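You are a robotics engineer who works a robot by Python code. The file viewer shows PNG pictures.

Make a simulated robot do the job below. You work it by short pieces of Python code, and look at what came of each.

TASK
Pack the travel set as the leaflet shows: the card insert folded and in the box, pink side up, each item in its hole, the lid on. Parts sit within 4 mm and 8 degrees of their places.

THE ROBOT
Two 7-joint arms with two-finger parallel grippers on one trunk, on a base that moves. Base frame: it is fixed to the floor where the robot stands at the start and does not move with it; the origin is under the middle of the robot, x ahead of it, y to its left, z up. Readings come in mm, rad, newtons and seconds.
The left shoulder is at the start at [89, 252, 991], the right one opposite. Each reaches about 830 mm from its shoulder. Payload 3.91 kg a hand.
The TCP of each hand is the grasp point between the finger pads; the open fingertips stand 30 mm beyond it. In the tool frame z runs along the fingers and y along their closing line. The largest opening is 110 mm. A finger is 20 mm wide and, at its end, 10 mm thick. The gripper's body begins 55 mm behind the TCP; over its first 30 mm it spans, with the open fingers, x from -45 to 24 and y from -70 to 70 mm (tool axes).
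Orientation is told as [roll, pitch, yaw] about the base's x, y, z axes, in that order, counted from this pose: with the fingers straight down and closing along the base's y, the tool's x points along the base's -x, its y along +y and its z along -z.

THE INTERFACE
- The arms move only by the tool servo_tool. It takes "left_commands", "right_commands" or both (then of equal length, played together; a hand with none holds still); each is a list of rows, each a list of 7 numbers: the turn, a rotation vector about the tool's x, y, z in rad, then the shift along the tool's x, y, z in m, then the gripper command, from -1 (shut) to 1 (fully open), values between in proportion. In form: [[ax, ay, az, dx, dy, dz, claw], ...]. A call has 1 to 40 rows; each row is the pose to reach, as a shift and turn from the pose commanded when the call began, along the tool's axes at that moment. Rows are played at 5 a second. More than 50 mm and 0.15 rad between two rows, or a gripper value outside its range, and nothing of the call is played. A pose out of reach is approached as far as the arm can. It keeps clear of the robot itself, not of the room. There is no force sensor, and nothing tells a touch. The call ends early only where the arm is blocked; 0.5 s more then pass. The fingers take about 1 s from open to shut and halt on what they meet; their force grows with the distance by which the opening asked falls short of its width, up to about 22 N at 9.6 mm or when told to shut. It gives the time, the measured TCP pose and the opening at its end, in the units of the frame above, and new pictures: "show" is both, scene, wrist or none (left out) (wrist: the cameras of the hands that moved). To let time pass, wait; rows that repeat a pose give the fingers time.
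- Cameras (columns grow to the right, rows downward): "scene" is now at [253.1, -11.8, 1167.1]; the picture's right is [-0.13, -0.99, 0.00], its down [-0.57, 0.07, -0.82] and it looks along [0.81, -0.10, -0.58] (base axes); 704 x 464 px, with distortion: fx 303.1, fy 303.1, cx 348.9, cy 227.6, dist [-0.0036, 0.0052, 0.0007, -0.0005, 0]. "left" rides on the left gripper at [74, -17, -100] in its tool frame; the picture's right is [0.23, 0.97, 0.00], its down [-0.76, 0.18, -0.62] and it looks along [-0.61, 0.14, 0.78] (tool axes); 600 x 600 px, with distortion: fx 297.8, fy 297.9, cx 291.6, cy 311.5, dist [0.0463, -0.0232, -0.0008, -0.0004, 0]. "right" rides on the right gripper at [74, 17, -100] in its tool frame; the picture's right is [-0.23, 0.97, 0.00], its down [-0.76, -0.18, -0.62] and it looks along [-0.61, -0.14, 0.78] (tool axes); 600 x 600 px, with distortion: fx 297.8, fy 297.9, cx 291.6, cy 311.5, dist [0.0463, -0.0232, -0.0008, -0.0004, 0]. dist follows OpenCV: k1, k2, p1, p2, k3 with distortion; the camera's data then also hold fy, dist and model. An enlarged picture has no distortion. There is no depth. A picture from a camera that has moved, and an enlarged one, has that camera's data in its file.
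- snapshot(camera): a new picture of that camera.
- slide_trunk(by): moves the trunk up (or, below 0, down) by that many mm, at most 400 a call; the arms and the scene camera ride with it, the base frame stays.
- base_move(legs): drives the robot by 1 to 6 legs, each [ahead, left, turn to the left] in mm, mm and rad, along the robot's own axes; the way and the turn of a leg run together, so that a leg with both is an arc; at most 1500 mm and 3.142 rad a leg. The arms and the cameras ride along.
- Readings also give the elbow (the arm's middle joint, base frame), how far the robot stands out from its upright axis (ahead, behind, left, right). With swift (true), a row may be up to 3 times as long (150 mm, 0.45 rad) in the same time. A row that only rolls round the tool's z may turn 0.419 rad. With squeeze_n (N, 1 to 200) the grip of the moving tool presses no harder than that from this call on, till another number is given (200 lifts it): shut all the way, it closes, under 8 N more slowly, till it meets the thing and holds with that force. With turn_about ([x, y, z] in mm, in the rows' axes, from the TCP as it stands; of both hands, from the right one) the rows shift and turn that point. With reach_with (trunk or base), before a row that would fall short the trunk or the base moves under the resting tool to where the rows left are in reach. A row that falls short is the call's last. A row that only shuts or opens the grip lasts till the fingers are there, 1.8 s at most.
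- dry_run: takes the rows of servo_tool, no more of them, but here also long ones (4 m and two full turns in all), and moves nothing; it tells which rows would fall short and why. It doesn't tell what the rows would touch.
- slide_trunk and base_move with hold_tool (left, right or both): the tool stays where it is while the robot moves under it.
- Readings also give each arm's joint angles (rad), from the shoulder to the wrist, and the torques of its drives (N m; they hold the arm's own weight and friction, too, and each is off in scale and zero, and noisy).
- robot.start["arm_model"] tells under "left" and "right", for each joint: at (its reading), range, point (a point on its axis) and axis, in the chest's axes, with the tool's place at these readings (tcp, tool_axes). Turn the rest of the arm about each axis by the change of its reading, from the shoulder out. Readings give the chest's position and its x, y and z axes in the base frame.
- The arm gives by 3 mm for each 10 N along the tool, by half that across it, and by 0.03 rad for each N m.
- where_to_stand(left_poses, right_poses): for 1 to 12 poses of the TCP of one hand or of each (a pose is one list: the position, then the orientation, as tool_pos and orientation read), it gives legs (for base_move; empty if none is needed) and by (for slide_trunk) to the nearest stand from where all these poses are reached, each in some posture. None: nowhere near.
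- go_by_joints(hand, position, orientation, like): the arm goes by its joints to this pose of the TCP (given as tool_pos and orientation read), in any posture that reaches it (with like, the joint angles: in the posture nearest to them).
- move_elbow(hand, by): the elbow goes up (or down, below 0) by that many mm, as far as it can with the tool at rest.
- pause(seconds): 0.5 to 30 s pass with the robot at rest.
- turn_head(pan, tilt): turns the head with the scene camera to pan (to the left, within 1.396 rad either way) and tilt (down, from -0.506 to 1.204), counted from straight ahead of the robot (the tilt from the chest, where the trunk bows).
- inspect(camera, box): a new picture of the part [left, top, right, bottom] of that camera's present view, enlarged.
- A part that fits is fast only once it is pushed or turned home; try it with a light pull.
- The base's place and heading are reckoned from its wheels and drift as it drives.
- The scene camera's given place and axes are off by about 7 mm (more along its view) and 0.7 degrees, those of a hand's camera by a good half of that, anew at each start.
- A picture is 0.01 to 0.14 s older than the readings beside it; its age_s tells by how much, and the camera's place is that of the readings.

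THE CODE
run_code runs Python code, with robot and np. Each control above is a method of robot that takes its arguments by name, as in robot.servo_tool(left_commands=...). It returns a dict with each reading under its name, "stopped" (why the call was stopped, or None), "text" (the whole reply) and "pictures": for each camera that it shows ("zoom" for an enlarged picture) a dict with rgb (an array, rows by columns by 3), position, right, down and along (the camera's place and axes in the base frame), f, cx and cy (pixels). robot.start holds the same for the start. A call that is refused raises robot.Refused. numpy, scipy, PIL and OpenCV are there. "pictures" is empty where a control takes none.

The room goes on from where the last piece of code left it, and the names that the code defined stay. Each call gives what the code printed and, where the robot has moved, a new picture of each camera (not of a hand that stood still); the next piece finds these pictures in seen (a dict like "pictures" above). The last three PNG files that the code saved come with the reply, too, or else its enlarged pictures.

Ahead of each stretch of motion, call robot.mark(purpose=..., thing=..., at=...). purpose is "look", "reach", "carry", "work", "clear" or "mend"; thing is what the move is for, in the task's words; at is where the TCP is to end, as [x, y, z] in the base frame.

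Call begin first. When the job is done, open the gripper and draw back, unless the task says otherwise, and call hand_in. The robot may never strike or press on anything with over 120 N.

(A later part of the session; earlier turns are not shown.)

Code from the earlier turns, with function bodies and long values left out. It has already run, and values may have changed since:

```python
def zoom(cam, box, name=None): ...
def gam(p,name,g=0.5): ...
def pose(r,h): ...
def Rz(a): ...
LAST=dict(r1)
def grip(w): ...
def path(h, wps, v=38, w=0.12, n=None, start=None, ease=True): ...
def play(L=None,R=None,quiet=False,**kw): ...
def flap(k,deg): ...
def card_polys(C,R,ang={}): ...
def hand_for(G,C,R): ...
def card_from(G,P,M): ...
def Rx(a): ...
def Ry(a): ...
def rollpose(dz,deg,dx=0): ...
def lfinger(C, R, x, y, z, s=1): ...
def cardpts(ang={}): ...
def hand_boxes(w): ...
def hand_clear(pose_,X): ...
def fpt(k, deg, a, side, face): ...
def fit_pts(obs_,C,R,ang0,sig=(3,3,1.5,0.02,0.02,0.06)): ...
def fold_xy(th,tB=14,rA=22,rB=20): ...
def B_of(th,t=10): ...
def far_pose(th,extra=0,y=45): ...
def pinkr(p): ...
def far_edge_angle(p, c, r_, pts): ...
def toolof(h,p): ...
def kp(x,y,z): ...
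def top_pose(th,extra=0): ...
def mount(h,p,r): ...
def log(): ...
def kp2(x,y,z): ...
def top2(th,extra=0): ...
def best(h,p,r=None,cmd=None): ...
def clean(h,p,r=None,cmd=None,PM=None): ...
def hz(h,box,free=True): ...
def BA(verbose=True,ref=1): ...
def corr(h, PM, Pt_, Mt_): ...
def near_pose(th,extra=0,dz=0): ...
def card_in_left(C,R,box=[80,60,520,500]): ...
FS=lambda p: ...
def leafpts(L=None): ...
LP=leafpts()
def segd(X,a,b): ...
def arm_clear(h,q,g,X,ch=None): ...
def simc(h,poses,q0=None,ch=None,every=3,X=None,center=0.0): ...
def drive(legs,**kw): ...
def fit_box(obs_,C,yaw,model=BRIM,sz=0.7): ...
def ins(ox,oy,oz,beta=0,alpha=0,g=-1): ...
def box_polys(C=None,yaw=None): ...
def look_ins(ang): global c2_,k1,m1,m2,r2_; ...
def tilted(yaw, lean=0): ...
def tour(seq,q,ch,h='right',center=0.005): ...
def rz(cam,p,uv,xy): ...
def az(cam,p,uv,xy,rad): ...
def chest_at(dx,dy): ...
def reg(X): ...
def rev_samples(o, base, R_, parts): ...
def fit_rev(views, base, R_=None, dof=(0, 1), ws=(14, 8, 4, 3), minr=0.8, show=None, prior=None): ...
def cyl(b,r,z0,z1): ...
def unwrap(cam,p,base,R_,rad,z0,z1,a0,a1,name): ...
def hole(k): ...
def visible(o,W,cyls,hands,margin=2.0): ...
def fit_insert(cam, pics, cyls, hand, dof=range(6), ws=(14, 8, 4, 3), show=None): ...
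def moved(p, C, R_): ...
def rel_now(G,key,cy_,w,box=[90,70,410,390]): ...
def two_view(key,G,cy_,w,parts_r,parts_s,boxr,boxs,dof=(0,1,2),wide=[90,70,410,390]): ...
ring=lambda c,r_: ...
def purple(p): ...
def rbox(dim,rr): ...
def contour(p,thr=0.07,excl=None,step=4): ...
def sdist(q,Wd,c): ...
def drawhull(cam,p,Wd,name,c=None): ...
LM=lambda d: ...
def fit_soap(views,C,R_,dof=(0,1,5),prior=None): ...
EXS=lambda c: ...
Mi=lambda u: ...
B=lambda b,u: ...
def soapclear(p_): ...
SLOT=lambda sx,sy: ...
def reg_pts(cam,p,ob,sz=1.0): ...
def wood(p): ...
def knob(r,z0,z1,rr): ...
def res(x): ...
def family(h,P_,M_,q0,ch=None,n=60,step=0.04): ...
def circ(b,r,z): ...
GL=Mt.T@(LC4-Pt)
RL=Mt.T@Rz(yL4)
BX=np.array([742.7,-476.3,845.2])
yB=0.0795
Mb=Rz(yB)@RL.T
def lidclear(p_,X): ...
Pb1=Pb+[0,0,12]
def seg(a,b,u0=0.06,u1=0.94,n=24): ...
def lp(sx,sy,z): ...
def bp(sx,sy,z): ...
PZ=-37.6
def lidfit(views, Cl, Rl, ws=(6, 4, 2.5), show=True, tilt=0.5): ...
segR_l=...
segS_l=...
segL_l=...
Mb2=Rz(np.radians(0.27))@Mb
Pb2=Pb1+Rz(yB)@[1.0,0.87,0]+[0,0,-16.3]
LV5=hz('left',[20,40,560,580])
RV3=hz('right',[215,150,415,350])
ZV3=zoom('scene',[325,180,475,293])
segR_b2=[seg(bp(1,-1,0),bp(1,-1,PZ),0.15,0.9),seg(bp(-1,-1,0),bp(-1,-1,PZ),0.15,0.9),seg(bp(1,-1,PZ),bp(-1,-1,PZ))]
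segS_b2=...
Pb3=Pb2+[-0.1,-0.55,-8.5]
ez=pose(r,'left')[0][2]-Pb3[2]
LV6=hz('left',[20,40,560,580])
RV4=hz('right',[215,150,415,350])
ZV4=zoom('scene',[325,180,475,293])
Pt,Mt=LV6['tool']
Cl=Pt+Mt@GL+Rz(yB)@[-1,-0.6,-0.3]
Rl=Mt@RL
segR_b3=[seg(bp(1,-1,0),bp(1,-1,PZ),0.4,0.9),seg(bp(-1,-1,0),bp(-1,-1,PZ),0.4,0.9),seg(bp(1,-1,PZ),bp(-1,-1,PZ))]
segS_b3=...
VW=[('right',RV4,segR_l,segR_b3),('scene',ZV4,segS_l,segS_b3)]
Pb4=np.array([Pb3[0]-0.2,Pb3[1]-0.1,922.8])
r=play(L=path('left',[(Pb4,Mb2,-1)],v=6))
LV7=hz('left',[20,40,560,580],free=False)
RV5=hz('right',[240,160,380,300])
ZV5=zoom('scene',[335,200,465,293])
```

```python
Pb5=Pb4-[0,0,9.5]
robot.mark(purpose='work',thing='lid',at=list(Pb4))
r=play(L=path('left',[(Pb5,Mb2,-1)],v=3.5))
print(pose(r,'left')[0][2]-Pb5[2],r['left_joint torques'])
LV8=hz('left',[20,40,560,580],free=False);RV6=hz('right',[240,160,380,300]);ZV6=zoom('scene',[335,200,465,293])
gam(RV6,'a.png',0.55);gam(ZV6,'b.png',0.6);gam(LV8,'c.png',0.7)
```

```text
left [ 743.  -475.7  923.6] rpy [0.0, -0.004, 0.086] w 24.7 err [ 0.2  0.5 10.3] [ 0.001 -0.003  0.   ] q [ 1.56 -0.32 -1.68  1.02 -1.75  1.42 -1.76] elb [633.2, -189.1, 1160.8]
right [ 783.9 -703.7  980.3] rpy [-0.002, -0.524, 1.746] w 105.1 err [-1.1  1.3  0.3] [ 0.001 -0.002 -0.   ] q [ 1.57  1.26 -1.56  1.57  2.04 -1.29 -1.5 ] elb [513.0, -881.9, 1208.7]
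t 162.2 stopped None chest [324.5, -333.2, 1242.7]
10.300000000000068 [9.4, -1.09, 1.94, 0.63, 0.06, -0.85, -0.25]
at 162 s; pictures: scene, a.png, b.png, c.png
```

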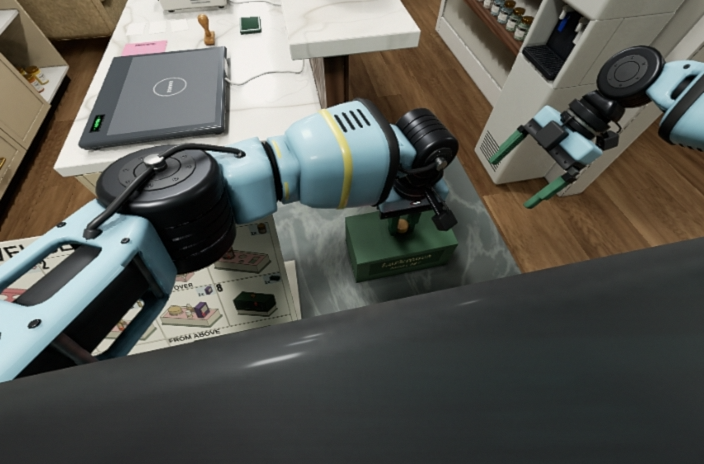

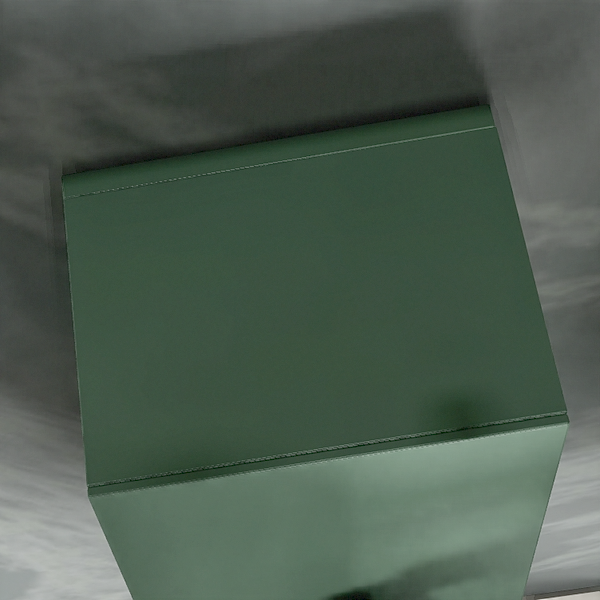

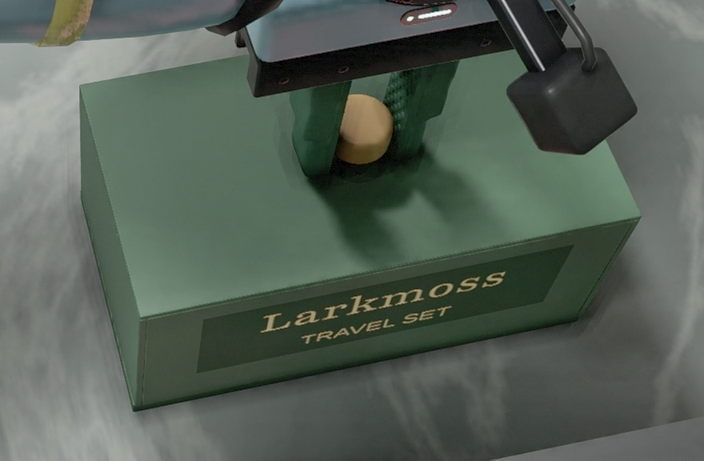

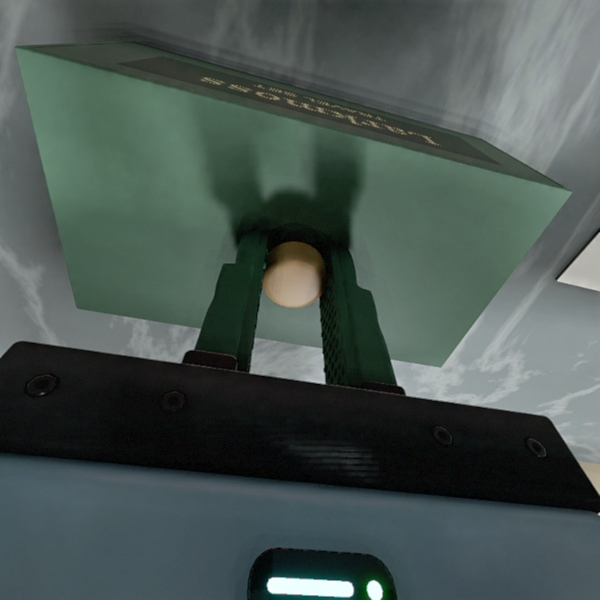

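```python
Pb6=Pb4+[0,0,0.6];Pend=np.array([755,-440,1075.])
robot.mark(purpose='clear',thing='lid',at=list(Pend))
r=play(L=path('left',[(Pb6,Mb2,-1)],n=2,ease=False)+[[Pb6,Mb2,grip(50)]],quiet=True)
ps=path('left',[(Pb6+[0,0,40],Mb2,grip(60)),(Pend,Mb2,grip(90))],v=30)
print(simc('left',ps,every=0)[1])
r=play(L=ps)
RV7=hz('right',[215,150,415,350]);ZV7=zoom('scene',[335,195,465,293]);LV9=hz('left',[100,20,480,400])
gam(RV7,'a.png',0.6);gam(ZV7,'b.png',0.65);gam(LV9,'c.png',0.7)
```

```text
[ 34.06  128.189]
left [ 755.4 -440.  1074.7] rpy [-0.002, -0.004, 0.084] w 90.1 err [ 0.4  0.  -0.3] [-0.001 -0.003 -0.002] q [ 1.81 -0.18 -1.5   1.23 -1.59  1.64 -1.72] elb [655.8, -149.3, 1241.8]
right [ 784.1 -704.6  979.7] rpy [-0.002, -0.524, 1.746] w 105.1 err [-0.9  0.4 -0.3] [ 0.001 -0.002 -0.   ] q [ 1.57  1.26 -1.56  1.57  2.04 -1.29 -1.49] elb [509.1, -883.2, 1207.8]
t 165.8 stopped None chest [326.3, -333.6, 1241.1]
at 166 s; pictures: scene, left, a.png, b.png, c.png
```

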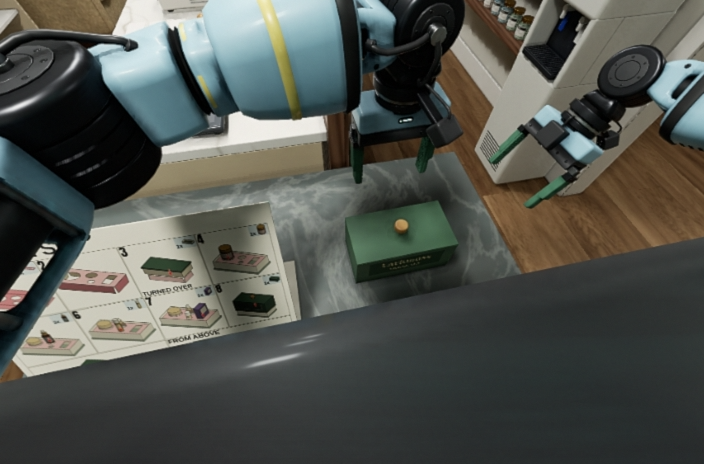

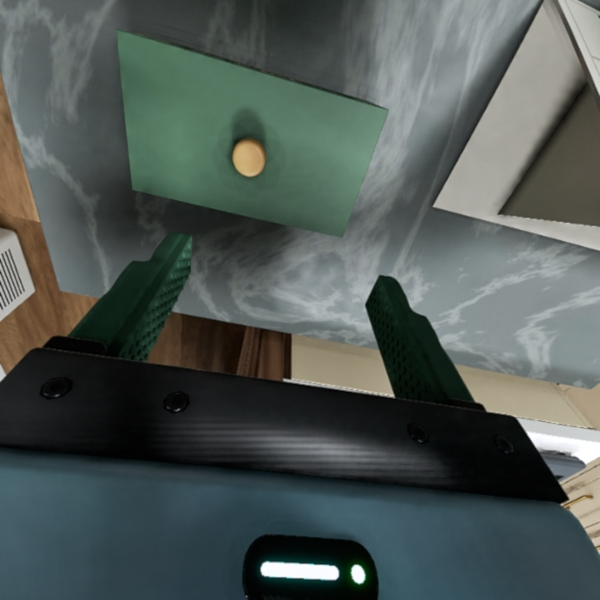

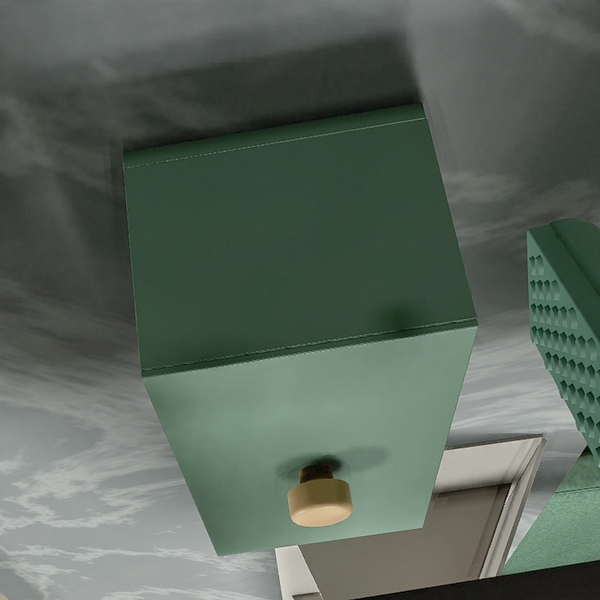

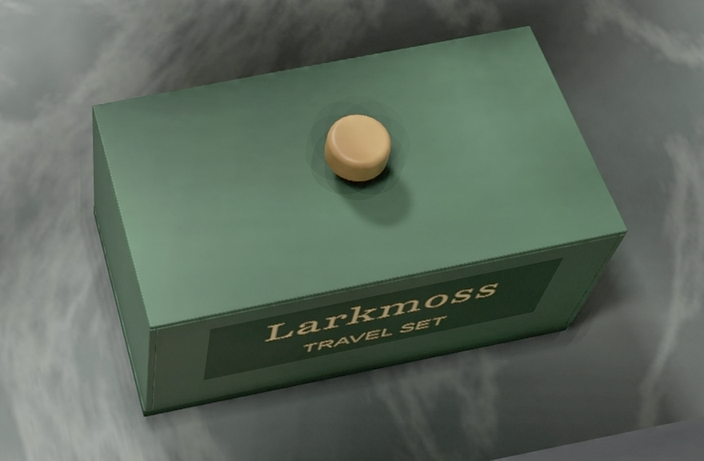

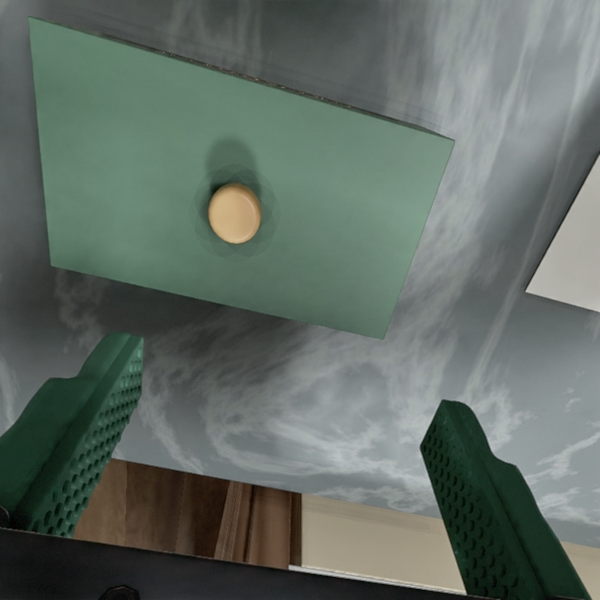

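Request:
hand_in()

```text
Handed in.
```

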